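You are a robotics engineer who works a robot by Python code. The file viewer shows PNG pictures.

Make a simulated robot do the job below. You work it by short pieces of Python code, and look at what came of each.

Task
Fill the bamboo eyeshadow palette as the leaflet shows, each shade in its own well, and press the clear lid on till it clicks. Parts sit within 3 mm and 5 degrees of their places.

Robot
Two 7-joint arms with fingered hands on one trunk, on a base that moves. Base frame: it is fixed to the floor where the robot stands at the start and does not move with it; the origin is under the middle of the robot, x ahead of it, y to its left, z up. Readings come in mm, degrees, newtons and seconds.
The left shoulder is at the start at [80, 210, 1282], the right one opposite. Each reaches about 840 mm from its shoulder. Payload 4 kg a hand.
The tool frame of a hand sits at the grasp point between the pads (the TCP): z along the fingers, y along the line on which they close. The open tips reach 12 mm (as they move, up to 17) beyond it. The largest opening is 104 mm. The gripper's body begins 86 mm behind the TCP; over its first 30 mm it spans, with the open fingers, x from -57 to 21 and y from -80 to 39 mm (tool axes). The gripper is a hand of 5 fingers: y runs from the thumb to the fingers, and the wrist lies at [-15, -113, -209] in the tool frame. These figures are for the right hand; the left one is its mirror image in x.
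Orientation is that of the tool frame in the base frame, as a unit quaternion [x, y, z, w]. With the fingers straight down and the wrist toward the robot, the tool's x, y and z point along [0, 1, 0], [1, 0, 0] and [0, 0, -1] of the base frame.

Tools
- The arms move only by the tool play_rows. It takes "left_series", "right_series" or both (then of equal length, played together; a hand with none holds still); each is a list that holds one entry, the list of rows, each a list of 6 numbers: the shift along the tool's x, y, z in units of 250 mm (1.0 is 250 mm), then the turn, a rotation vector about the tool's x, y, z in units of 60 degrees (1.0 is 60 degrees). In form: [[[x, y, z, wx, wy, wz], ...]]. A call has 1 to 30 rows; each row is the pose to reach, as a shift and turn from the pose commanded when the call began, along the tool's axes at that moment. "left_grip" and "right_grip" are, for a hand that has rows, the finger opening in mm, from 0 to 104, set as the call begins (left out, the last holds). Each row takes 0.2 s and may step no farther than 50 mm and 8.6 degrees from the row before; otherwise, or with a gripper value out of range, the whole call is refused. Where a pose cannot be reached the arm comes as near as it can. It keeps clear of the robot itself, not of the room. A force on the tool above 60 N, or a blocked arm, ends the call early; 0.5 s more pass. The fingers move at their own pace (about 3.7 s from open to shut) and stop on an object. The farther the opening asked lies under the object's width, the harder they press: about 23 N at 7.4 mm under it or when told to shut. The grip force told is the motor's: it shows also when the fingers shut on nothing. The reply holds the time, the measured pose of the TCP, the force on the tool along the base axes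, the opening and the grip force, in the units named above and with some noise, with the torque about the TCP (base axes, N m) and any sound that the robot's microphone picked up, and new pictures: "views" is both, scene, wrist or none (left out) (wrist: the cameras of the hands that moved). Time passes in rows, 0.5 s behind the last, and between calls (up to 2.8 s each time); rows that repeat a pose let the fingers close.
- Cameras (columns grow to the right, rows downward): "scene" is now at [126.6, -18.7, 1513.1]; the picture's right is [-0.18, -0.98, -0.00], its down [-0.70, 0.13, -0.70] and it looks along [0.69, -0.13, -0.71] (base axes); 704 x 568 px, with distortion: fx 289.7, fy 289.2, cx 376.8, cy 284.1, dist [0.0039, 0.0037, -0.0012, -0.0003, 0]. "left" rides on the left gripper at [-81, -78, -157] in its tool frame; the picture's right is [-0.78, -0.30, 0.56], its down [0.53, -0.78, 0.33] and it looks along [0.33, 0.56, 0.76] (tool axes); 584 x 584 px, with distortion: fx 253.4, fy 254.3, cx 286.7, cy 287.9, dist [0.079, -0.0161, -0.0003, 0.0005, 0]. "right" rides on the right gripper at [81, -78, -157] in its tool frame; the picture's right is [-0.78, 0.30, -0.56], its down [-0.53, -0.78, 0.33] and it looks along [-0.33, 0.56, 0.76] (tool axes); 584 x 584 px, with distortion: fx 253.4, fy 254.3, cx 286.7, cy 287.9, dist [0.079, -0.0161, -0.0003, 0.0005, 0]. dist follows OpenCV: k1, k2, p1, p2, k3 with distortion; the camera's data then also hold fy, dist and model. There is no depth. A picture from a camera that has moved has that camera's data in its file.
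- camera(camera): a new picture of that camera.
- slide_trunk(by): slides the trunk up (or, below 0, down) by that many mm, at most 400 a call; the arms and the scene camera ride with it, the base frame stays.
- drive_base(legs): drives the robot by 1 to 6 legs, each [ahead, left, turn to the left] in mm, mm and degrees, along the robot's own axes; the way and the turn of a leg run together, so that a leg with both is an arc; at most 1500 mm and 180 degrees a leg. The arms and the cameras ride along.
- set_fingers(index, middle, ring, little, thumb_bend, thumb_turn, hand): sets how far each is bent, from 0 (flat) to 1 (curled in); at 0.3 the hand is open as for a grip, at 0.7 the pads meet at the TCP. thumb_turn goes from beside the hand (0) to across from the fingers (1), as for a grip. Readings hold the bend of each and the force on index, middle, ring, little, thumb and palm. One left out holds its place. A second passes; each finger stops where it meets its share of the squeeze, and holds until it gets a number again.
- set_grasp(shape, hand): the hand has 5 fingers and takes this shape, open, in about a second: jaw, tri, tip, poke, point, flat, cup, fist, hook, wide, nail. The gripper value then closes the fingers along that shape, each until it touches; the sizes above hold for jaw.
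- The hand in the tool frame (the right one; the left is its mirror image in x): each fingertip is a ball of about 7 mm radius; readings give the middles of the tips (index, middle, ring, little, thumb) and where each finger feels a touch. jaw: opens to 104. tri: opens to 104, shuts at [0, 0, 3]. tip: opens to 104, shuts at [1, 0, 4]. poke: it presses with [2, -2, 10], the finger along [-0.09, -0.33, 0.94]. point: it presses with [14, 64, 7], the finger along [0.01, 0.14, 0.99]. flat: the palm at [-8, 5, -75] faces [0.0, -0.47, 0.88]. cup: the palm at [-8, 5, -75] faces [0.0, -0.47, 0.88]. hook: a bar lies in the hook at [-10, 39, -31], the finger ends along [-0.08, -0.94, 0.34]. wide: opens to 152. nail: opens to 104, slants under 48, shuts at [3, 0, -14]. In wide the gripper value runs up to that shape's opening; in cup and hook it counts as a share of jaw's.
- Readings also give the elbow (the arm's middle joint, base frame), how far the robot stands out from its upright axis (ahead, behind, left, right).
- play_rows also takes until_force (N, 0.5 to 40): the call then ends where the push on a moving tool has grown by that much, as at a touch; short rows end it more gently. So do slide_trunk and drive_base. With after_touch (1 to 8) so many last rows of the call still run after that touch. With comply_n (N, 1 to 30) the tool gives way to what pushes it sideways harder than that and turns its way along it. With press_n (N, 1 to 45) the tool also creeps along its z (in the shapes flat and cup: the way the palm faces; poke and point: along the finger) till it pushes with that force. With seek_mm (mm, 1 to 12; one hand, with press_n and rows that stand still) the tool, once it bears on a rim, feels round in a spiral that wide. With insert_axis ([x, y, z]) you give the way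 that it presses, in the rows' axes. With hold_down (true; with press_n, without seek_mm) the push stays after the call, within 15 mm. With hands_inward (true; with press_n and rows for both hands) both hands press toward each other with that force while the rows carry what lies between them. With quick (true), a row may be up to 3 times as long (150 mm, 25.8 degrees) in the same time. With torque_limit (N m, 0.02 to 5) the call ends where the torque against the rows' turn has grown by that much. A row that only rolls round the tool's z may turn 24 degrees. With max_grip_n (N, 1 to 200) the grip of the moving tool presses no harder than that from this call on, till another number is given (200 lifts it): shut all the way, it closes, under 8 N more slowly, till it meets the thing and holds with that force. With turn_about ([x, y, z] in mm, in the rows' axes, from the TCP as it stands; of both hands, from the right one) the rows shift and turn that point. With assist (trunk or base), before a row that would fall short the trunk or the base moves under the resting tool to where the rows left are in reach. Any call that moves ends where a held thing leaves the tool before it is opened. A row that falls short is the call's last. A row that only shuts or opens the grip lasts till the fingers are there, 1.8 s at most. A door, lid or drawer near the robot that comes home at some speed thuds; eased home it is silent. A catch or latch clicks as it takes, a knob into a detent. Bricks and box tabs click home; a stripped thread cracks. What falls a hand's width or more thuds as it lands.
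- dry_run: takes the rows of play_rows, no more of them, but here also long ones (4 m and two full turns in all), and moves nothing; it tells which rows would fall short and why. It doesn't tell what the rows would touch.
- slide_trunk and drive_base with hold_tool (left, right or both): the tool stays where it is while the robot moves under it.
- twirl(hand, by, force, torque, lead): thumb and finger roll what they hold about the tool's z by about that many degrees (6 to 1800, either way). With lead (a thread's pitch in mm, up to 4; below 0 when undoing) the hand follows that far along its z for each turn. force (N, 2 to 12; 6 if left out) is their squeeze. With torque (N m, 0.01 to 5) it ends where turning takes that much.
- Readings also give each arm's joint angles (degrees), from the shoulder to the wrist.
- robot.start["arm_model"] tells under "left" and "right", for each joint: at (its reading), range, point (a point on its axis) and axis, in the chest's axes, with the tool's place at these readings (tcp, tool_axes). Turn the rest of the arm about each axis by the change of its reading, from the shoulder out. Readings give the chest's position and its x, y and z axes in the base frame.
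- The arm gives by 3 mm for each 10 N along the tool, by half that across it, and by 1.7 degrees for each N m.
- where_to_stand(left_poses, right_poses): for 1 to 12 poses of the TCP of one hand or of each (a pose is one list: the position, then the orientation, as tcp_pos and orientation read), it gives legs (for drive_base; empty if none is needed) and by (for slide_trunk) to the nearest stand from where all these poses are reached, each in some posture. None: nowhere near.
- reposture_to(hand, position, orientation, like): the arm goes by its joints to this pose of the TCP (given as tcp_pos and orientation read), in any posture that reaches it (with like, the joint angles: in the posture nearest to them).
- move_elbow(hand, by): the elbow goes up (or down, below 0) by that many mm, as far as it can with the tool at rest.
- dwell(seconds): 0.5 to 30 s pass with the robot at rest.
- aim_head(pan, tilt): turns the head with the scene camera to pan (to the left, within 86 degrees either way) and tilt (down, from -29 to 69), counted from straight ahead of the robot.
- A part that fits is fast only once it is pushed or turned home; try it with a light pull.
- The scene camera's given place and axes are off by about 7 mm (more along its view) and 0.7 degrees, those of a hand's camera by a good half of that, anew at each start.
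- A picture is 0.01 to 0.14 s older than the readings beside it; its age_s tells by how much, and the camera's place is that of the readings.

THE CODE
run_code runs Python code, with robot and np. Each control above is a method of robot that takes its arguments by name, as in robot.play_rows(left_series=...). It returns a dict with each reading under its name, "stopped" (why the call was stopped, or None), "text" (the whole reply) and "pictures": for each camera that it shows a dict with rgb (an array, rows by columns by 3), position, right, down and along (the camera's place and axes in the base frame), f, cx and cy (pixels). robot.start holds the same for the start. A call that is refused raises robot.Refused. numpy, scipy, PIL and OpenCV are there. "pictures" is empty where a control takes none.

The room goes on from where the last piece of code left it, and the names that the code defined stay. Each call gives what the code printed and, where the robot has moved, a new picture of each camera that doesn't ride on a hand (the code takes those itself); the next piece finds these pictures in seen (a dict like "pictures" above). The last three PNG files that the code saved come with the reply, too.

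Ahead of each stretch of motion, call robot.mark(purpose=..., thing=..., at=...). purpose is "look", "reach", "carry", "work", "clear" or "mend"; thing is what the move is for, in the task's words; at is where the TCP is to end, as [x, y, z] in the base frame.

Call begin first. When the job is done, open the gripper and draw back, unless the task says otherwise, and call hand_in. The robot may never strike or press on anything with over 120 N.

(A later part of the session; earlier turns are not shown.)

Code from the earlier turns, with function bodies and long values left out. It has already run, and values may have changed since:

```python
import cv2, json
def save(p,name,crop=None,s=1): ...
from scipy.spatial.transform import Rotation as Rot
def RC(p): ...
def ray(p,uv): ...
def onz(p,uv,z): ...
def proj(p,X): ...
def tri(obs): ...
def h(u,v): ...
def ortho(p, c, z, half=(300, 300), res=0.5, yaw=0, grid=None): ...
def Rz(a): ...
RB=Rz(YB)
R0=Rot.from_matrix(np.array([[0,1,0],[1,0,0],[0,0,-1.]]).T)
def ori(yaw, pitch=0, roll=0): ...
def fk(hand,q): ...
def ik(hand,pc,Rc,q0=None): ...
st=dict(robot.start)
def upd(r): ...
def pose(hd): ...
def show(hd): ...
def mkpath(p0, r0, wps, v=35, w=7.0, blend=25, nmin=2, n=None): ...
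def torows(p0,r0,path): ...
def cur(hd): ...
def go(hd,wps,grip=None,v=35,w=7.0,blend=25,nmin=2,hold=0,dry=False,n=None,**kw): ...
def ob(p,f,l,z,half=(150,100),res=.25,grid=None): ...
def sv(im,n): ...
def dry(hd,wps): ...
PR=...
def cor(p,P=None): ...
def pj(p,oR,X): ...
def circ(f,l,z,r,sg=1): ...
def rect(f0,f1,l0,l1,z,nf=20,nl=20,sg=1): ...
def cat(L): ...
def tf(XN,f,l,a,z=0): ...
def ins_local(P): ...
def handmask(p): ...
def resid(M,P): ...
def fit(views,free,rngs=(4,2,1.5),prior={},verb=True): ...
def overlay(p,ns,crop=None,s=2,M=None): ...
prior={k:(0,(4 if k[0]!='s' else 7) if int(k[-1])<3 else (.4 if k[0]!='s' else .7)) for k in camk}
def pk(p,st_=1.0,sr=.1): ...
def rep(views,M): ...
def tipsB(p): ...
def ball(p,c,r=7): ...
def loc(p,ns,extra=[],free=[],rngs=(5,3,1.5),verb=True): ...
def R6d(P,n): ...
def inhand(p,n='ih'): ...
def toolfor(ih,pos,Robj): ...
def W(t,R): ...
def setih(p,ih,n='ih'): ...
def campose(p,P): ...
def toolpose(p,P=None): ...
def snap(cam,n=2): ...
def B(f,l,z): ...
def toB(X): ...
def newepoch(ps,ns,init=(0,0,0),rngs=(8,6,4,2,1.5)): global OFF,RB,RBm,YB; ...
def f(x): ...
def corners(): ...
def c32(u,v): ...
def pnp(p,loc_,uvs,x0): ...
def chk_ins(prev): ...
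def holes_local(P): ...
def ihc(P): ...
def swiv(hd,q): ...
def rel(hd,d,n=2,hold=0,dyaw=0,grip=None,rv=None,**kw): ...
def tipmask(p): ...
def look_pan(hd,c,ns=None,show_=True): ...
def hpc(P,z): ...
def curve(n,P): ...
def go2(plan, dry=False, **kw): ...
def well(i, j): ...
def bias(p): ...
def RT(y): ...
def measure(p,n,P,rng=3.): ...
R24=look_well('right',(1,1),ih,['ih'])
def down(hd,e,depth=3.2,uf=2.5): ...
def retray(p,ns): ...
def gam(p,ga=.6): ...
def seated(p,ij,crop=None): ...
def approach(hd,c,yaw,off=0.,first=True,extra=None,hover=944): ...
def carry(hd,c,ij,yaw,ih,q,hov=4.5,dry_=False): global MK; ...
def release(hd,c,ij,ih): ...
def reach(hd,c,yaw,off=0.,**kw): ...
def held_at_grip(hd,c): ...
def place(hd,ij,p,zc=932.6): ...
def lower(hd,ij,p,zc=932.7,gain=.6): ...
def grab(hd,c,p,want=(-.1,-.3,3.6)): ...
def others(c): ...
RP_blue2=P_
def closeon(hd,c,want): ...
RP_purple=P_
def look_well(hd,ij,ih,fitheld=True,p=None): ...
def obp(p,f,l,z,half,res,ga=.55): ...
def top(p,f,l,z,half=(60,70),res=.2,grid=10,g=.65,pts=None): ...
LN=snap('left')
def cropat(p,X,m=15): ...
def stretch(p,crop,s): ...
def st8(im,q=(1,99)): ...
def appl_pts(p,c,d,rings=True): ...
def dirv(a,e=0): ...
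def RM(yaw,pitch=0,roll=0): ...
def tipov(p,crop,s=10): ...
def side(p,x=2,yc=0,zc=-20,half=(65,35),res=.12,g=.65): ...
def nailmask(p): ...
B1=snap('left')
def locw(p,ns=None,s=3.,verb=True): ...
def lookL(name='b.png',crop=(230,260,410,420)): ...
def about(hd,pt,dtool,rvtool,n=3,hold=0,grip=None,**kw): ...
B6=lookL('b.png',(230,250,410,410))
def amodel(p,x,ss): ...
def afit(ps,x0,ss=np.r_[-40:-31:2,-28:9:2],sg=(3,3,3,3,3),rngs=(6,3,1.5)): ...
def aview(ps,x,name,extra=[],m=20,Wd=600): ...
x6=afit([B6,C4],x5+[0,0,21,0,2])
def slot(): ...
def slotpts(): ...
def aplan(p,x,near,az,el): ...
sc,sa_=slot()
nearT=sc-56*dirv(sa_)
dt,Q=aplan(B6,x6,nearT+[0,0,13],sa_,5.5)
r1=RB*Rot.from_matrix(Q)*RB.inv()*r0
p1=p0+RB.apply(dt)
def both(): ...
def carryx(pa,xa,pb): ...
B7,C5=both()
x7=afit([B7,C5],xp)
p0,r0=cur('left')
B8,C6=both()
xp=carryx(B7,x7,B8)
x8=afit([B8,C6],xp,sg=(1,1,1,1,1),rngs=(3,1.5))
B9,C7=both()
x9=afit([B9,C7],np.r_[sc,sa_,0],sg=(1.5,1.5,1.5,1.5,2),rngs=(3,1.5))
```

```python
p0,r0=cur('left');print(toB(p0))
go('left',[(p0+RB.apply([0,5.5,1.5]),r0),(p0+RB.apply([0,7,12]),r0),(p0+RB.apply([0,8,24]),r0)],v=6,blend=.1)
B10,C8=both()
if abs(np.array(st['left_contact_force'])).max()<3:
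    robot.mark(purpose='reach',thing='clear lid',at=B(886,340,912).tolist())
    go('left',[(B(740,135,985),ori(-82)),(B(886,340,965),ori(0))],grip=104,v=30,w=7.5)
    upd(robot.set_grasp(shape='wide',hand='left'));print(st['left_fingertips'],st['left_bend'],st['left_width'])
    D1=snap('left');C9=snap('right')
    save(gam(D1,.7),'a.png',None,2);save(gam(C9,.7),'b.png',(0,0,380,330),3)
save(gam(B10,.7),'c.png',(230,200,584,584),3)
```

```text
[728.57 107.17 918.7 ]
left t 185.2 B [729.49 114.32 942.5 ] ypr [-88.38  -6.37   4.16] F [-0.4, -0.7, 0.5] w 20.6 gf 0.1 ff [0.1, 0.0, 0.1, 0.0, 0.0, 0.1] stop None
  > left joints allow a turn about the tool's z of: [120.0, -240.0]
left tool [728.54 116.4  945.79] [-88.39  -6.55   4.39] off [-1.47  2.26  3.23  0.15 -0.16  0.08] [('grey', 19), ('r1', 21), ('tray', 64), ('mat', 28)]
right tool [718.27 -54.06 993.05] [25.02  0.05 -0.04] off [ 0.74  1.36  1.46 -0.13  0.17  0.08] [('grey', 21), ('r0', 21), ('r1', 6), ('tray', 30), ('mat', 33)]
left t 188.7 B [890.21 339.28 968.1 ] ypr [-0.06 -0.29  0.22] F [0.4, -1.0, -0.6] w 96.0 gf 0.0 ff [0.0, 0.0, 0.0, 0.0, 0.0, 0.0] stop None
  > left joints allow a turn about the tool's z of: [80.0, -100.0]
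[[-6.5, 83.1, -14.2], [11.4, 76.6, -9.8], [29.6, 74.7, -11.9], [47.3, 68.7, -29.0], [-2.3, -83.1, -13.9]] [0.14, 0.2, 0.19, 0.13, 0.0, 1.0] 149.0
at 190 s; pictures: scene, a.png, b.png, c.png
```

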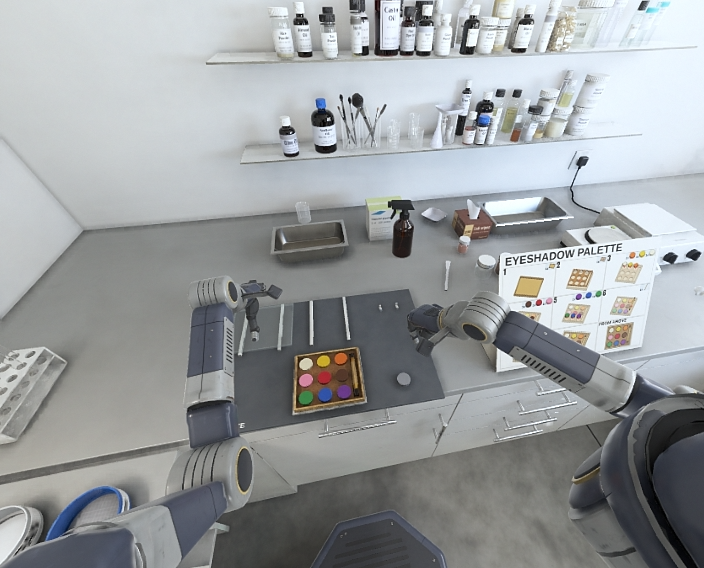

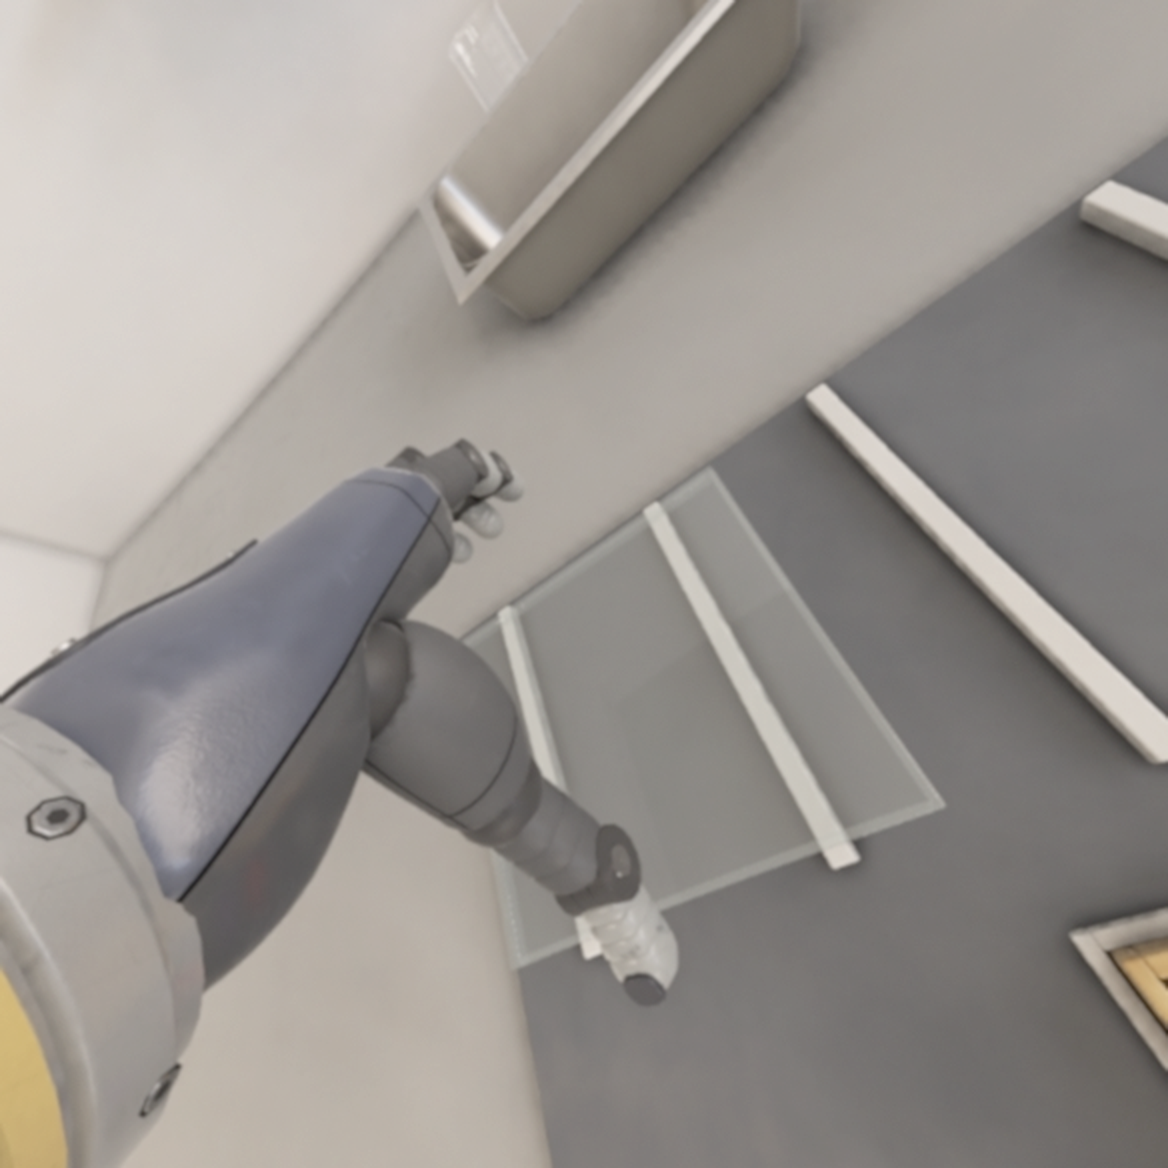

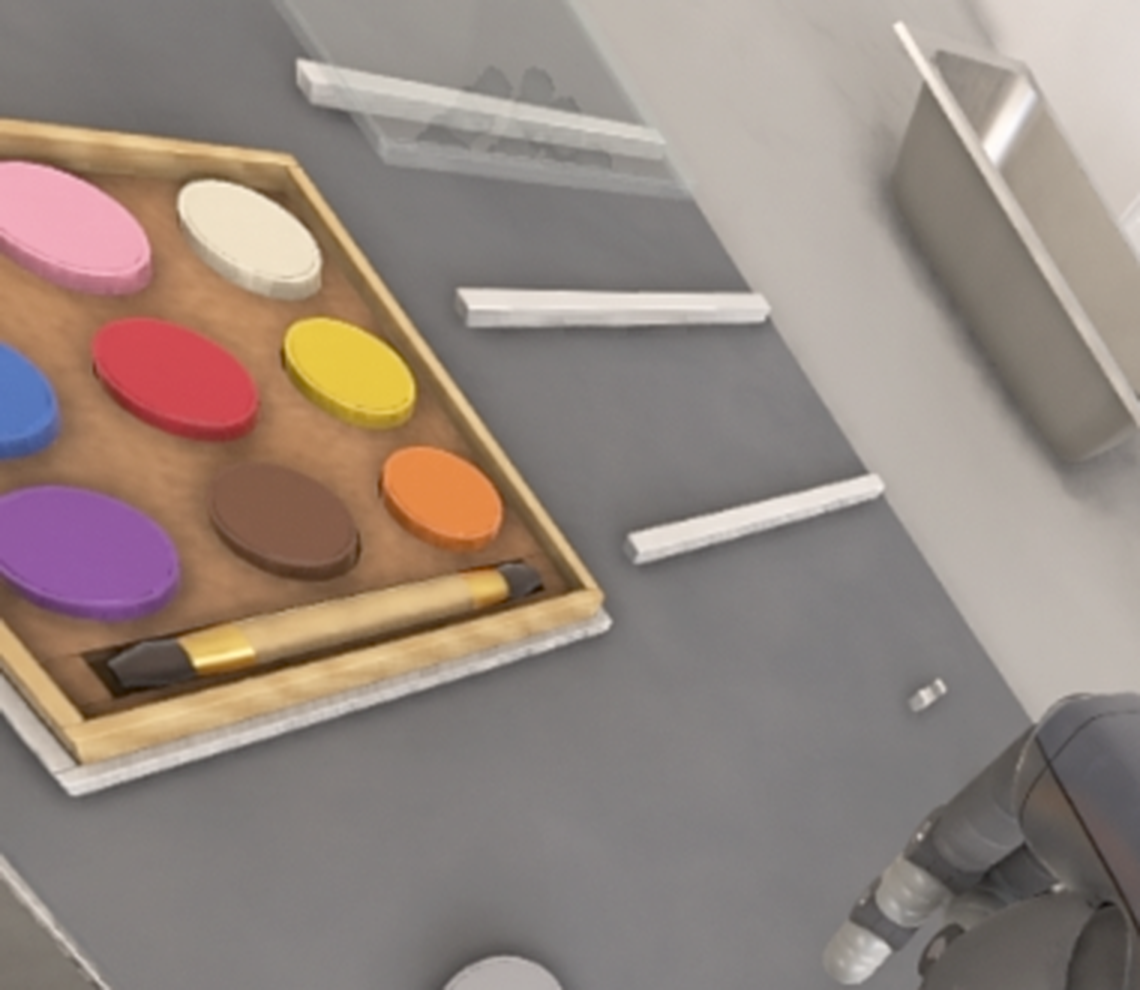

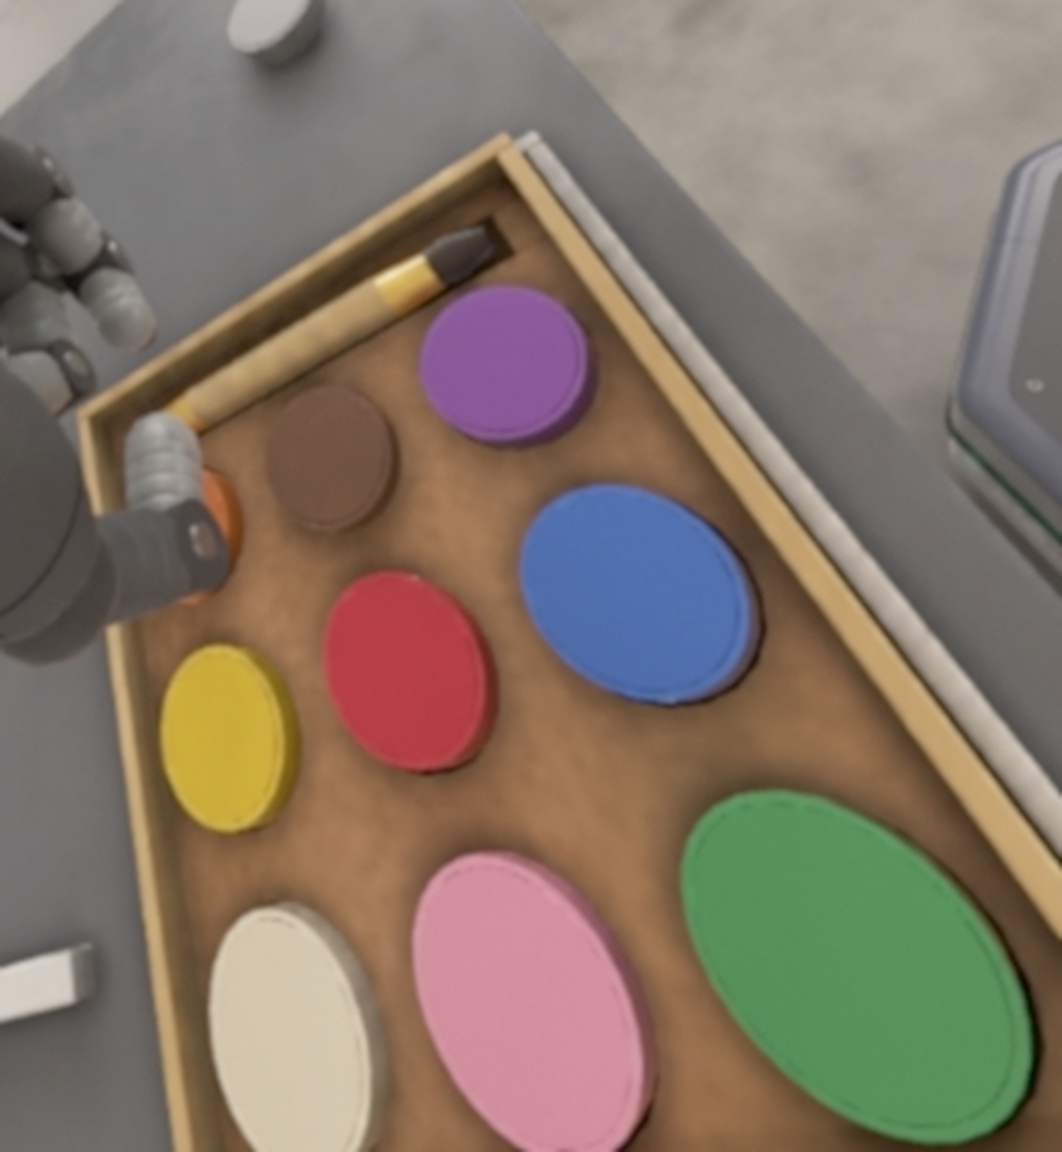

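```python
def widemask(p):
    m=np.zeros(p['rgb'].shape[:2],np.uint8)
    q=np.array([[0,690],[250,530],[400,440],[475,430],[535,470],[520,545],[465,575],[440,615],[500,650],[535,760],[600,810],[645,830],[690,950],[675,1015],[620,1015],[555,915],[470,850],[370,780],[215,1000],[200,1168],[0,1168]])/2
    cv2.fillPoly(m,[q.round().astype(np.int32)],1);p['mask']=m
D1=snap('left');pk(D1);widemask(D1);locw(D1,['r0','r1','r2','r3','mat'])
T=tipsB(D1);print(T)
sv(overlay(gam(D1,.7),['r0','r1','r2','r3','mat','tray']+[ball(D1,c,r_) for c,r_ in zip(T,(7,7,7,7,8))],(180,60,584,530),2.5),'a.png')
sv(np.vstack([side(D1,-2,-70,-35,(50,40),.15),side(D1,-6,70,-35,(50,40),.15)]),'b.png')
S_=snap('scene');save(gam(S_,.8),'c.png',(200,260,320,370),8)
```

```text
left tool [888.61 336.94 969.94] [-0.03 -0.07  0.32] off [-0.06 -1.5   5.78 -0.07 -0.07 -0.07] [('r1', 20), ('r2', 21), ('r3', 10), ('mat', 31)]
[[971.69 330.32 984.2 ]
 [965.2  348.25 979.89]
 [963.31 366.44 982.09]
 [957.3  384.04 999.28]
 [805.49 334.61 983.72]]
at 190 s; pictures: a.png, b.png, c.png
```

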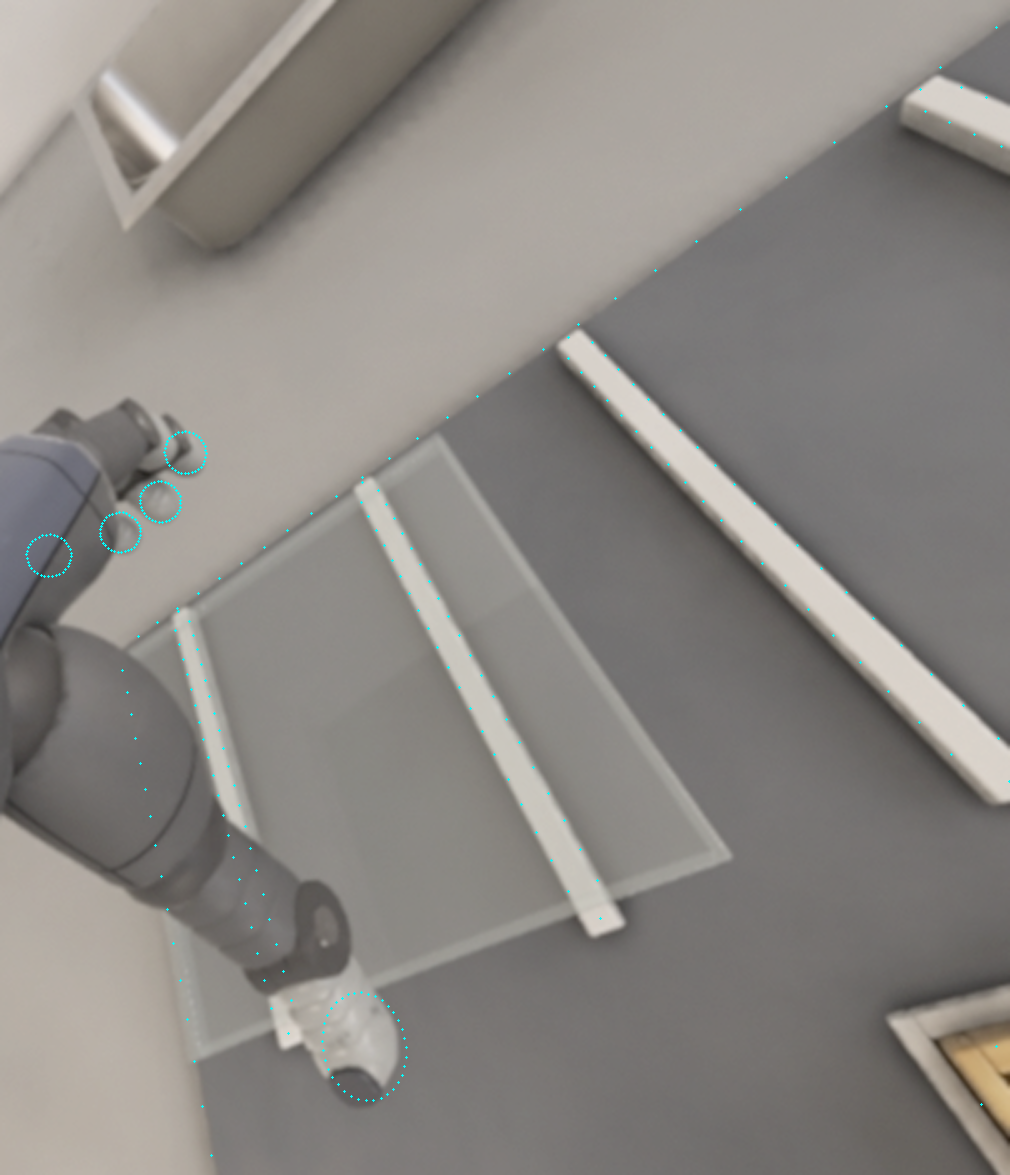

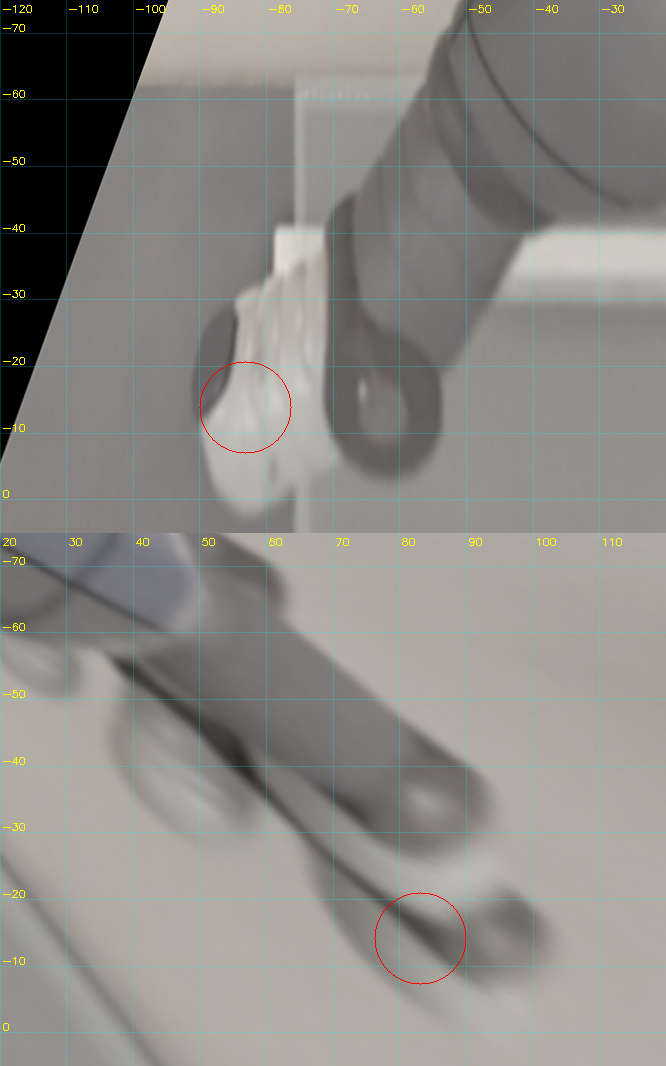

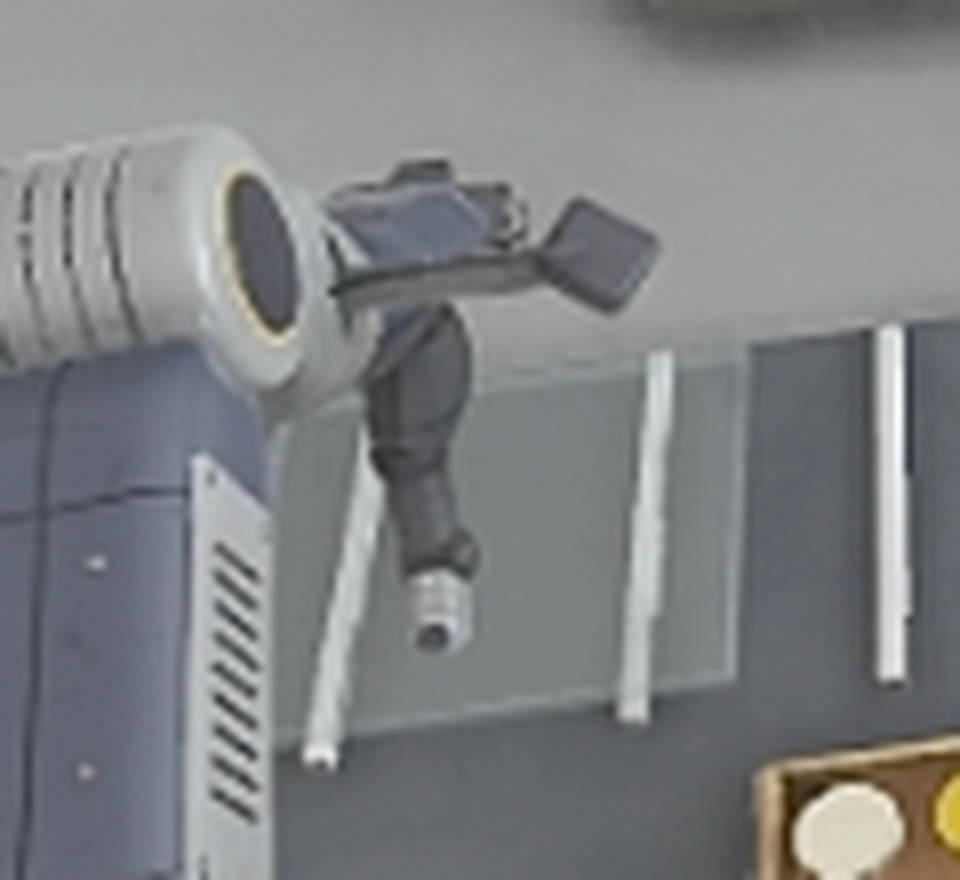

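```python
_curve3=curve
def lidc(P,z,ins=0,n=24):
    X,N=rect(-P['Lha']+ins,P['Lha']-ins,-P['Lhb']+ins,P['Lhb']-ins,z,n,n);R=R6d(P,'L');return X@R.T+[P['Lf'],P['Ll'],P['Lz']],N@R.T
def curve(n,P):
    if n=='rlid': return lidc(P,P['Lh'])
    if n=='rlid_b': return lidc(P,0)
    return _curve3(n,P)
PR.update(Lf=886.2,Ll=343.8,Lz=919.8,La=0.,Lp=0.,Lr=0.,Lha=73.,Lhb=83.,Lh=9.)
C9=snap('right');pk(C9);tipmask(C9);locw(C9,['grey','r0','r1','r2','mat'],s=1.5)
def farmask(p,base):
    # hide the part where the pale bench lies behind the lid
    m=np.ones(p['rgb'].shape[:2],np.uint8);c=np.array([[PR['mf0']+3,PR['ml0']+3],[PR['mf1']-3,PR['ml0']+3],[PR['mf1']-3,PR['ml1']-3],[PR['mf0']+3,PR['ml1']-3]])
    H,Wd=m.shape;U,V=np.meshgrid(np.arange(Wd),np.arange(H));o,R=campose(p,PR)
    K=np.array([[p['f'],0,p['cx']],[0,p['fy'],p['cy']],[0,0,1]]);xy=cv2.undistortPoints(np.c_[U.ravel(),V.ravel()].astype(float)[:,None],K,np.array(p['dist'],float))[:,0]
    d=np.c_[xy,np.ones(len(xy))]@R.T;X=o+d*((912.7-o[2])/np.minimum(d[:,2],-1e-6))[:,None]
    ins=(X[:,0]>c[0,0])&(X[:,0]<c[1,0])&(X[:,1]>c[0,1])&(X[:,1]<c[2,1]);return ((~ins).reshape(H,Wd)|(base>0)).astype(np.uint8)
def masked(p): q=dict(p);q['mask']=farmask(p,handmask(p));return q
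locw(LN,['r0','r1','r2','r3','mat'])
V=[masked(p) for p in (D1,R24,RP_blue2,RP_purple,C9,LN,B1)]
M=fit([(q,['rlid','rlid_b']) for q in V],['Lf','Ll','La','Lha','Lhb','Lh'],(3,2,1.5),prior)
print([(m['p']['id'],m['n'],len(m['i'])) for m in M])
sv(top(D1,886,344,928.8,(100,90),.17,10,g=1.,pts=np.vstack([curve('rlid',PR)[0],curve('rlid_b',PR)[0]])),'a.png')
sv(np.hstack([st8(top(D1,f_,l_,928.8,(20,20),.1,0,g=1.)) for f_,l_ in((950,270),(822,270),(822,418))]),'b.png')
```

```text
right tool [718.52 -53.82 992.57] [25.06 -0.02 -0.16] off [ 0.54  1.48  0.62 -0.08  0.28  0.01] [('grey', 21), ('r0', 21), ('r1', 21), ('r2', 21), ('mat', 36)]
left tool [ 788.27  447.06 1113.01] [-29.95   0.02   0.06] off [ 0.93 -1.56  1.55 -0.02 -0.03 -0.04] [('r0', 21), ('r1', 21), ('r2', 21), ('r3', 21), ('mat', 46)]
n 215 med 0.202 Lf=886.62(0.20) Ll=343.47(0.11) La=-0.24(0.09) Lha=71.51(0.20) Lhb=82.62(0.11) Lh=9.31(0.30)
[(152, 'rlid', 12), (47, 'rlid', 23), (47, 'rlid_b', 13), (97, 'rlid', 21), (97, 'rlid_b', 7), (108, 'rlid', 10), (108, 'rlid_b', 7), (154, 'rlid_b', 28), (119, 'rlid', 48), (119, 'rlid_b', 22), (131, 'rlid_b', 24)]
at 190 s; pictures: a.png, b.png
```

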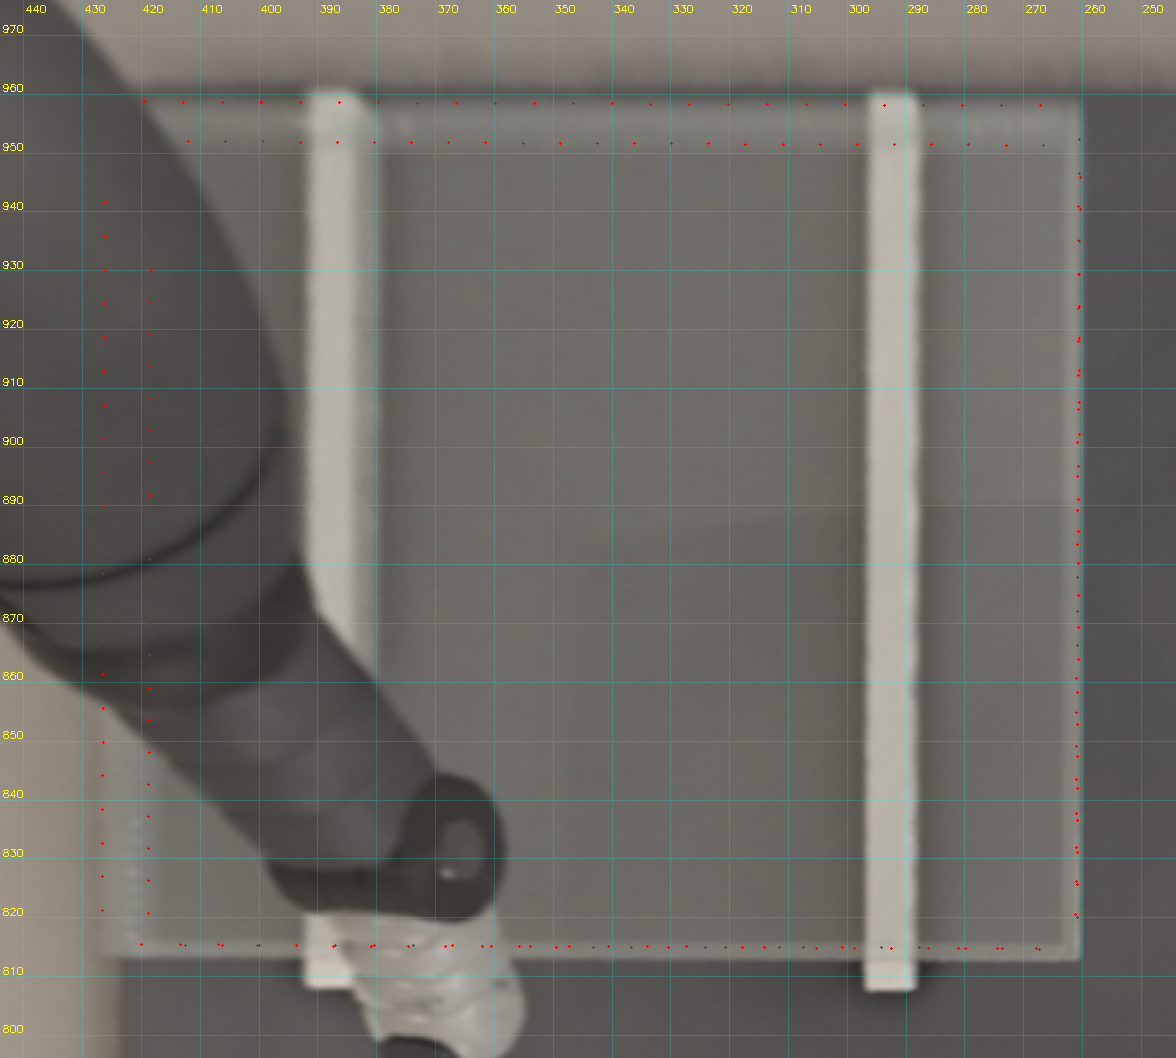

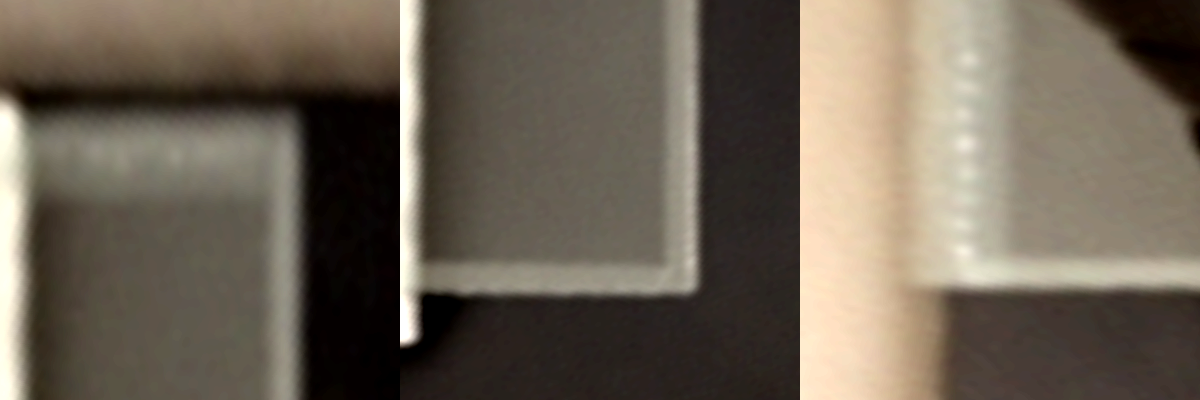

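```python
PR.update(Lf=885.9,Ll=343.5,La=-.15,Lha=73.1,Lhb=83.1,Lh=8.2)
def dry2(R_,L_):
    print(robot.dry_run(right_series=[torows(*cur('right'),R_)],left_series=[torows(*cur('left'),L_)])['text'])
oR_,oL_=ori(0,0,22),ori(0,0,-22)
dry2([(B(800,100,990),ori(12,0,10)),(B(886,247,947),oR_),(B(886,256,924),oR_),(B(886,256,955),oR_),(B(705,83,955),oR_),(B(705,83,925),oR_),(B(705,100,938),oR_)],
     [(B(886,420,965),ori(0,0,-18)),(B(886,440,947),oL_),(B(886,431,922),oL_),(B(886,431,955),oL_),(B(705,258,955),oL_),(B(705,258,923),oL_),(B(705,241,936),oL_)])
planB={'right':dict(wps=[(B(880,225,985),ori(2,0,20)),(B(886,246,947),oR_)],v=28,grip=104),
       'left':dict(wps=[(B(887,435,965),ori(0,0,-21)),(B(887,443,944),oL_)],v=12,w=3)}
go2(planB,dry=True)
```

```text
every row is in reach
left fingertips at the last pose, as now bent (base frame): [[818.0, -45.0, 951.0], [818.0, -28.0, 941.0], [822.0, -12.0, 936.0], [825.0, 11.0, 945.0], [665.0, 21.0, 949.0]]
right fingertips at the last pose, as now bent (base frame): [[695.0, -144.0, 936.0], [673.0, -165.0, 979.0], [664.0, -181.0, 980.0], [658.0, -194.0, 982.0], [677.0, -138.0, 936.0]]
15 every row is in reach
left fingertips at the last pose, as now bent (base frame): [[1062.0, 75.0, 961.0], [1062.0, 91.0, 950.0], [1066.0, 108.0, 946.0], [1069.0, 131.0, 955.0], [909.0, 140.0, 958.0]]
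right fingertips at the last pose, as now bent (base frame): [[917.0, -75.0, 945.0], [895.0, -96.0, 989.0], [886.0, -112.0, 990.0], [880.0, -124.0, 992.0], [899.0, -69.0, 945.0]]
at 190 s; pictures: scene
```

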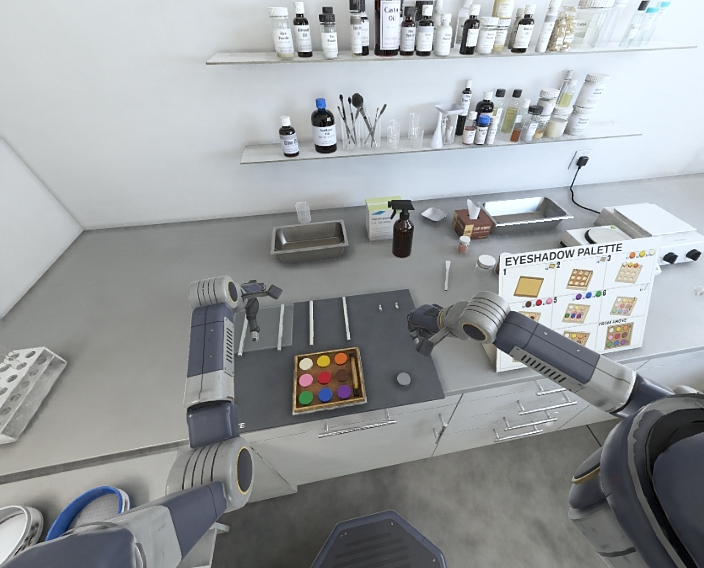

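```python
robot.mark(purpose='reach',thing='clear lid',at=B(886,253,926).tolist())
upd(robot.set_grasp(shape='tip',hand='left'));print(st['left_fingertips'],st['left_width'])
go2(planB)
print(st['left_fingertips'],st['right_fingertips'],toB(st['left_elbow']),toB(st['right_elbow']))
E1=snap('left');F1=snap('right')
save(gam(E1,.7),'a.png',None,2);save(gam(F1,.7),'b.png',None,2)
```

```text
[[0.4, 57.5, 3.2], [9.1, -3.0, -44.6], [24.8, -7.0, -49.8], [37.0, -8.6, -55.5], [-0.3, -59.2, 0.6]] 95.9
right t 194.9 B [883.63 246.26 947.8 ] ypr [ 0.45  0.06 21.98] F [0.3, -0.2, 0.0] w 97.0 gf 0.0 ff [0.0, 0.0, 0.0, 0.1, 0.1, 0.0] stop None
left t 194.9 B [889.63 441.62 944.7 ] ypr [ -0.42  -0.23 -21.55] F [0.3, -0.2, 0.5] w 94.8 gf 0.0 ff [0.0, 0.0, 0.0, 0.0, 0.1, 0.0] stop None
[[0.4, 57.5, 3.2], [9.0, -4.5, -47.3], [25.0, -6.7, -55.3], [36.3, -8.3, -62.2], [-0.3, -59.2, 0.6]] [[0.2, 58.3, 2.1], [-7.9, -4.6, -47.2], [-25.6, -7.3, -54.8], [-37.5, -8.2, -61.4], [-1.1, -60.3, 1.5]] [ 512.53  383.15 1107.8 ] [ 582.99  -80.35 1169.1 ]
at 196 s; pictures: scene, a.png, b.png
```

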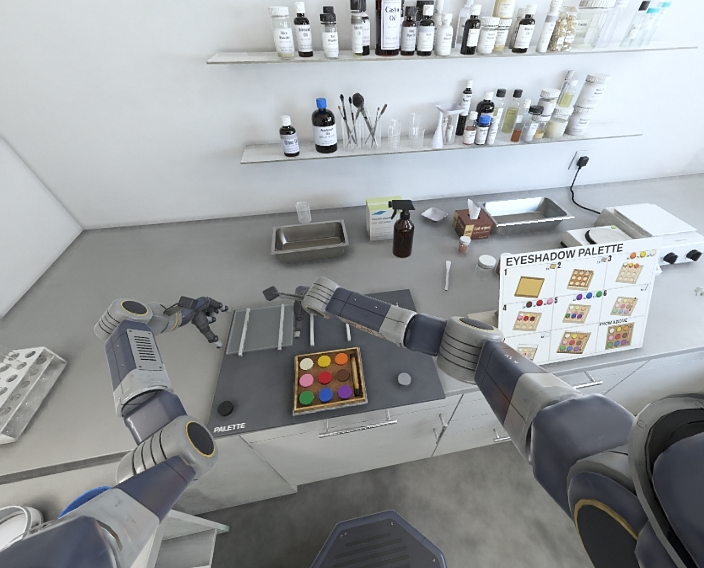

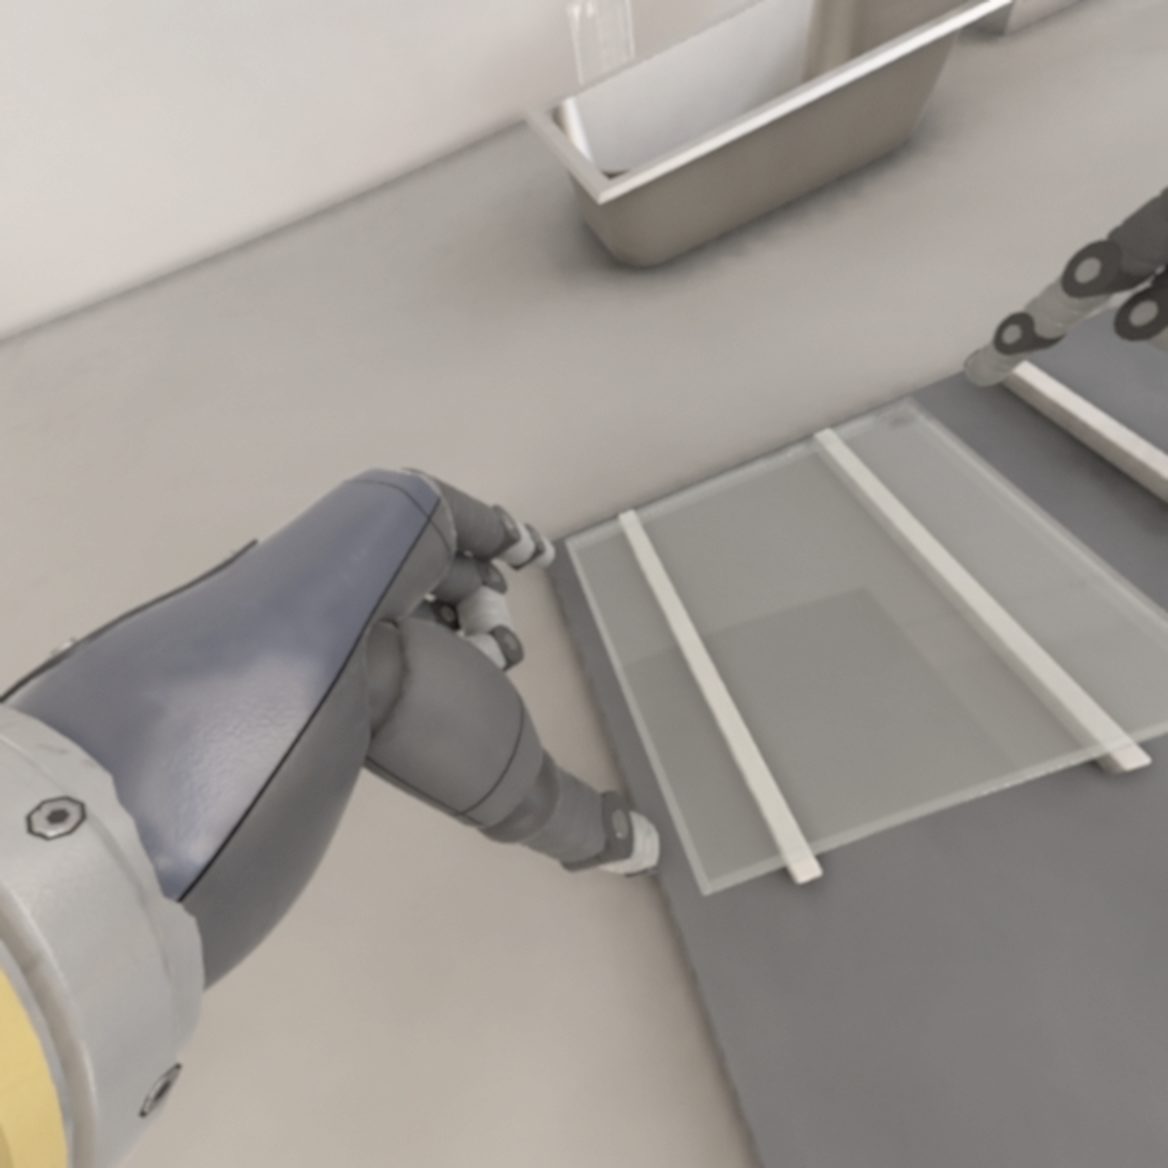

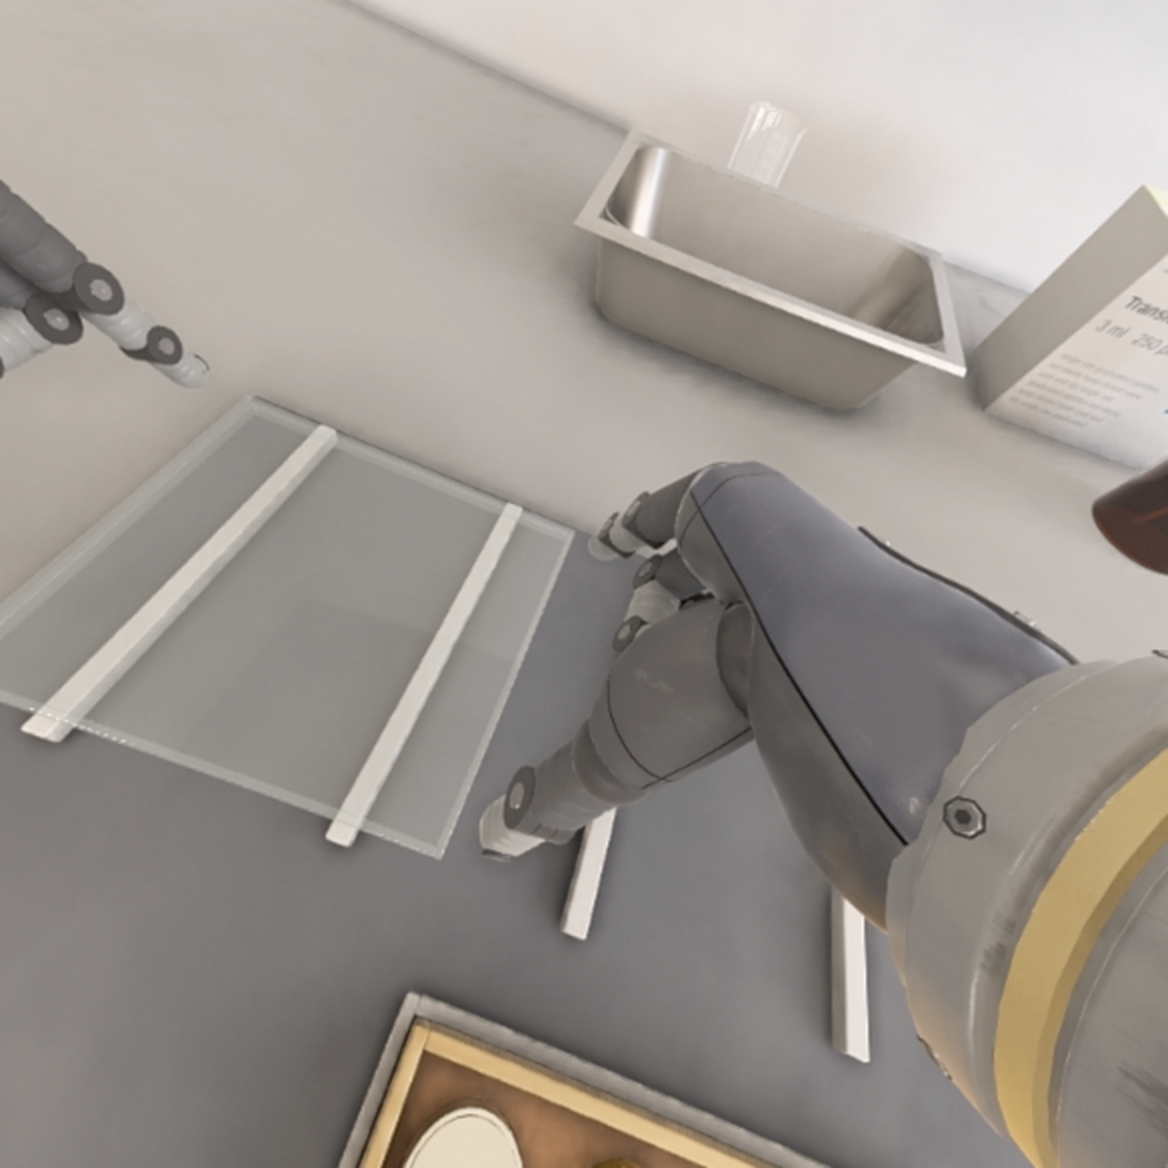

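```python
HO={'left':np.array([[0,690],[250,530],[370,458],[425,460],[515,502],[560,545],[555,572],[515,578],[530,660],[555,755],[625,785],[665,830],[662,880],[560,878],[470,835],[370,780],[215,1000],[200,1168],[0,1168]])/2,
    'right':np.array([[1168,650],[1030,605],[865,520],[760,455],[700,458],[625,495],[582,540],[590,565],[625,570],[605,640],[575,735],[510,765],[473,825],[478,865],[575,848],[620,812],[745,750],[880,940],[930,1100],[975,1168],[1168,1168]])/2}
def openmask(p):
    m=np.zeros(p['rgb'].shape[:2],np.uint8);cv2.fillPoly(m,[HO[p['cam']].round().astype(np.int32)],1);p['mask']=m
RAILS=['r0','r1','r2','r3','mat']
for p in (E1,F1): pk(p);openmask(p);locw(p,RAILS)
V=[masked(p) for p in (E1,F1,D1)]
M=fit([(q,['rlid','rlid_b']) for q in V]+[(p,RAILS) for p in (E1,F1,D1)],['Lf','Ll','La','Lha','Lhb']+pk(E1,3,.12)+pk(F1,3,.12),(1.5,1.2),prior)
print([(m['p']['id'],m['n'],len(m['i'])) for m in M])
for p in (E1,F1):
    t,R=toolpose(p);print(p['cam'],t,(Rot.from_matrix(R)*R0.inv()).as_euler('ZYX',degrees=True),tipsB(p)[[0,4]])
def balls(p,qs): return [ball(p,tipsB(q)[i],r_) for q in qs for i,r_ in((0,7),(4,8))]
sv(overlay(gam(E1,.8),['rlid','r2','r3']+balls(E1,(E1,F1)),(230,150,584,480),3),'a.png')
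sv(overlay(gam(F1,.8),['rlid','r2','r3']+balls(F1,(E1,F1)),(0,150,354,480),3),'b.png')
sv(np.vstack([np.hstack([overlay(gam(p,.8),balls(p,(p,)),tuple(map(int,np.r_[c-20,c+20])),10) for c in pj(p,campose(p,PR),tipsB(p)[[0,4]]).round()]) for p in (E1,F1)]),'c.png')
```

```text
left tool [889.14 439.83 947.8 ] [ -0.28  -0.05 -21.51] off [ 0.9  -0.86  4.45 -0.04 -0.03 -0.06] [('r1', 9), ('r2', 21), ('r3', 21), ('mat', 18)]
right tool [883.86 245.34 949.02] [ 0.05  0.07 21.99] off [-0.81 -0.54  0.94  0.05 -0.08  0.07] [('r0', 4), ('r1', 4), ('r2', 21), ('r3', 21), ('mat', 14)]
n 301 med 0.113 Lf=885.93(0.12) Ll=342.80(0.11) La=-0.31(0.09) Lha=72.93(0.12) Lhb=83.69(0.15)
[(155, 'rlid', 52), (156, 'rlid_b', 19), (152, 'rlid', 23), (155, 'r1', 4), (155, 'r2', 21), (155, 'r3', 21), (155, 'mat', 17), (156, 'r0', 4), (156, 'r1', 4), (156, 'r2', 21), (156, 'r3', 21), (156, 'mat', 13), (152, 'r1', 20), (152, 'r2', 21), (152, 'r3', 10), (152, 'mat', 30)]
left [889.05 439.86 947.84] [ -0.27  -0.08 -21.53] [[946.55 438.79 944.8 ]
 [829.85 439.65 947.32]]
right [884.38 245.39 948.93] [ 0.08  0.12 21.98] [[942.68 246.44 946.93]
 [824.08 244.85 947.26]]
at 196 s; pictures: a.png, b.png, c.png
```

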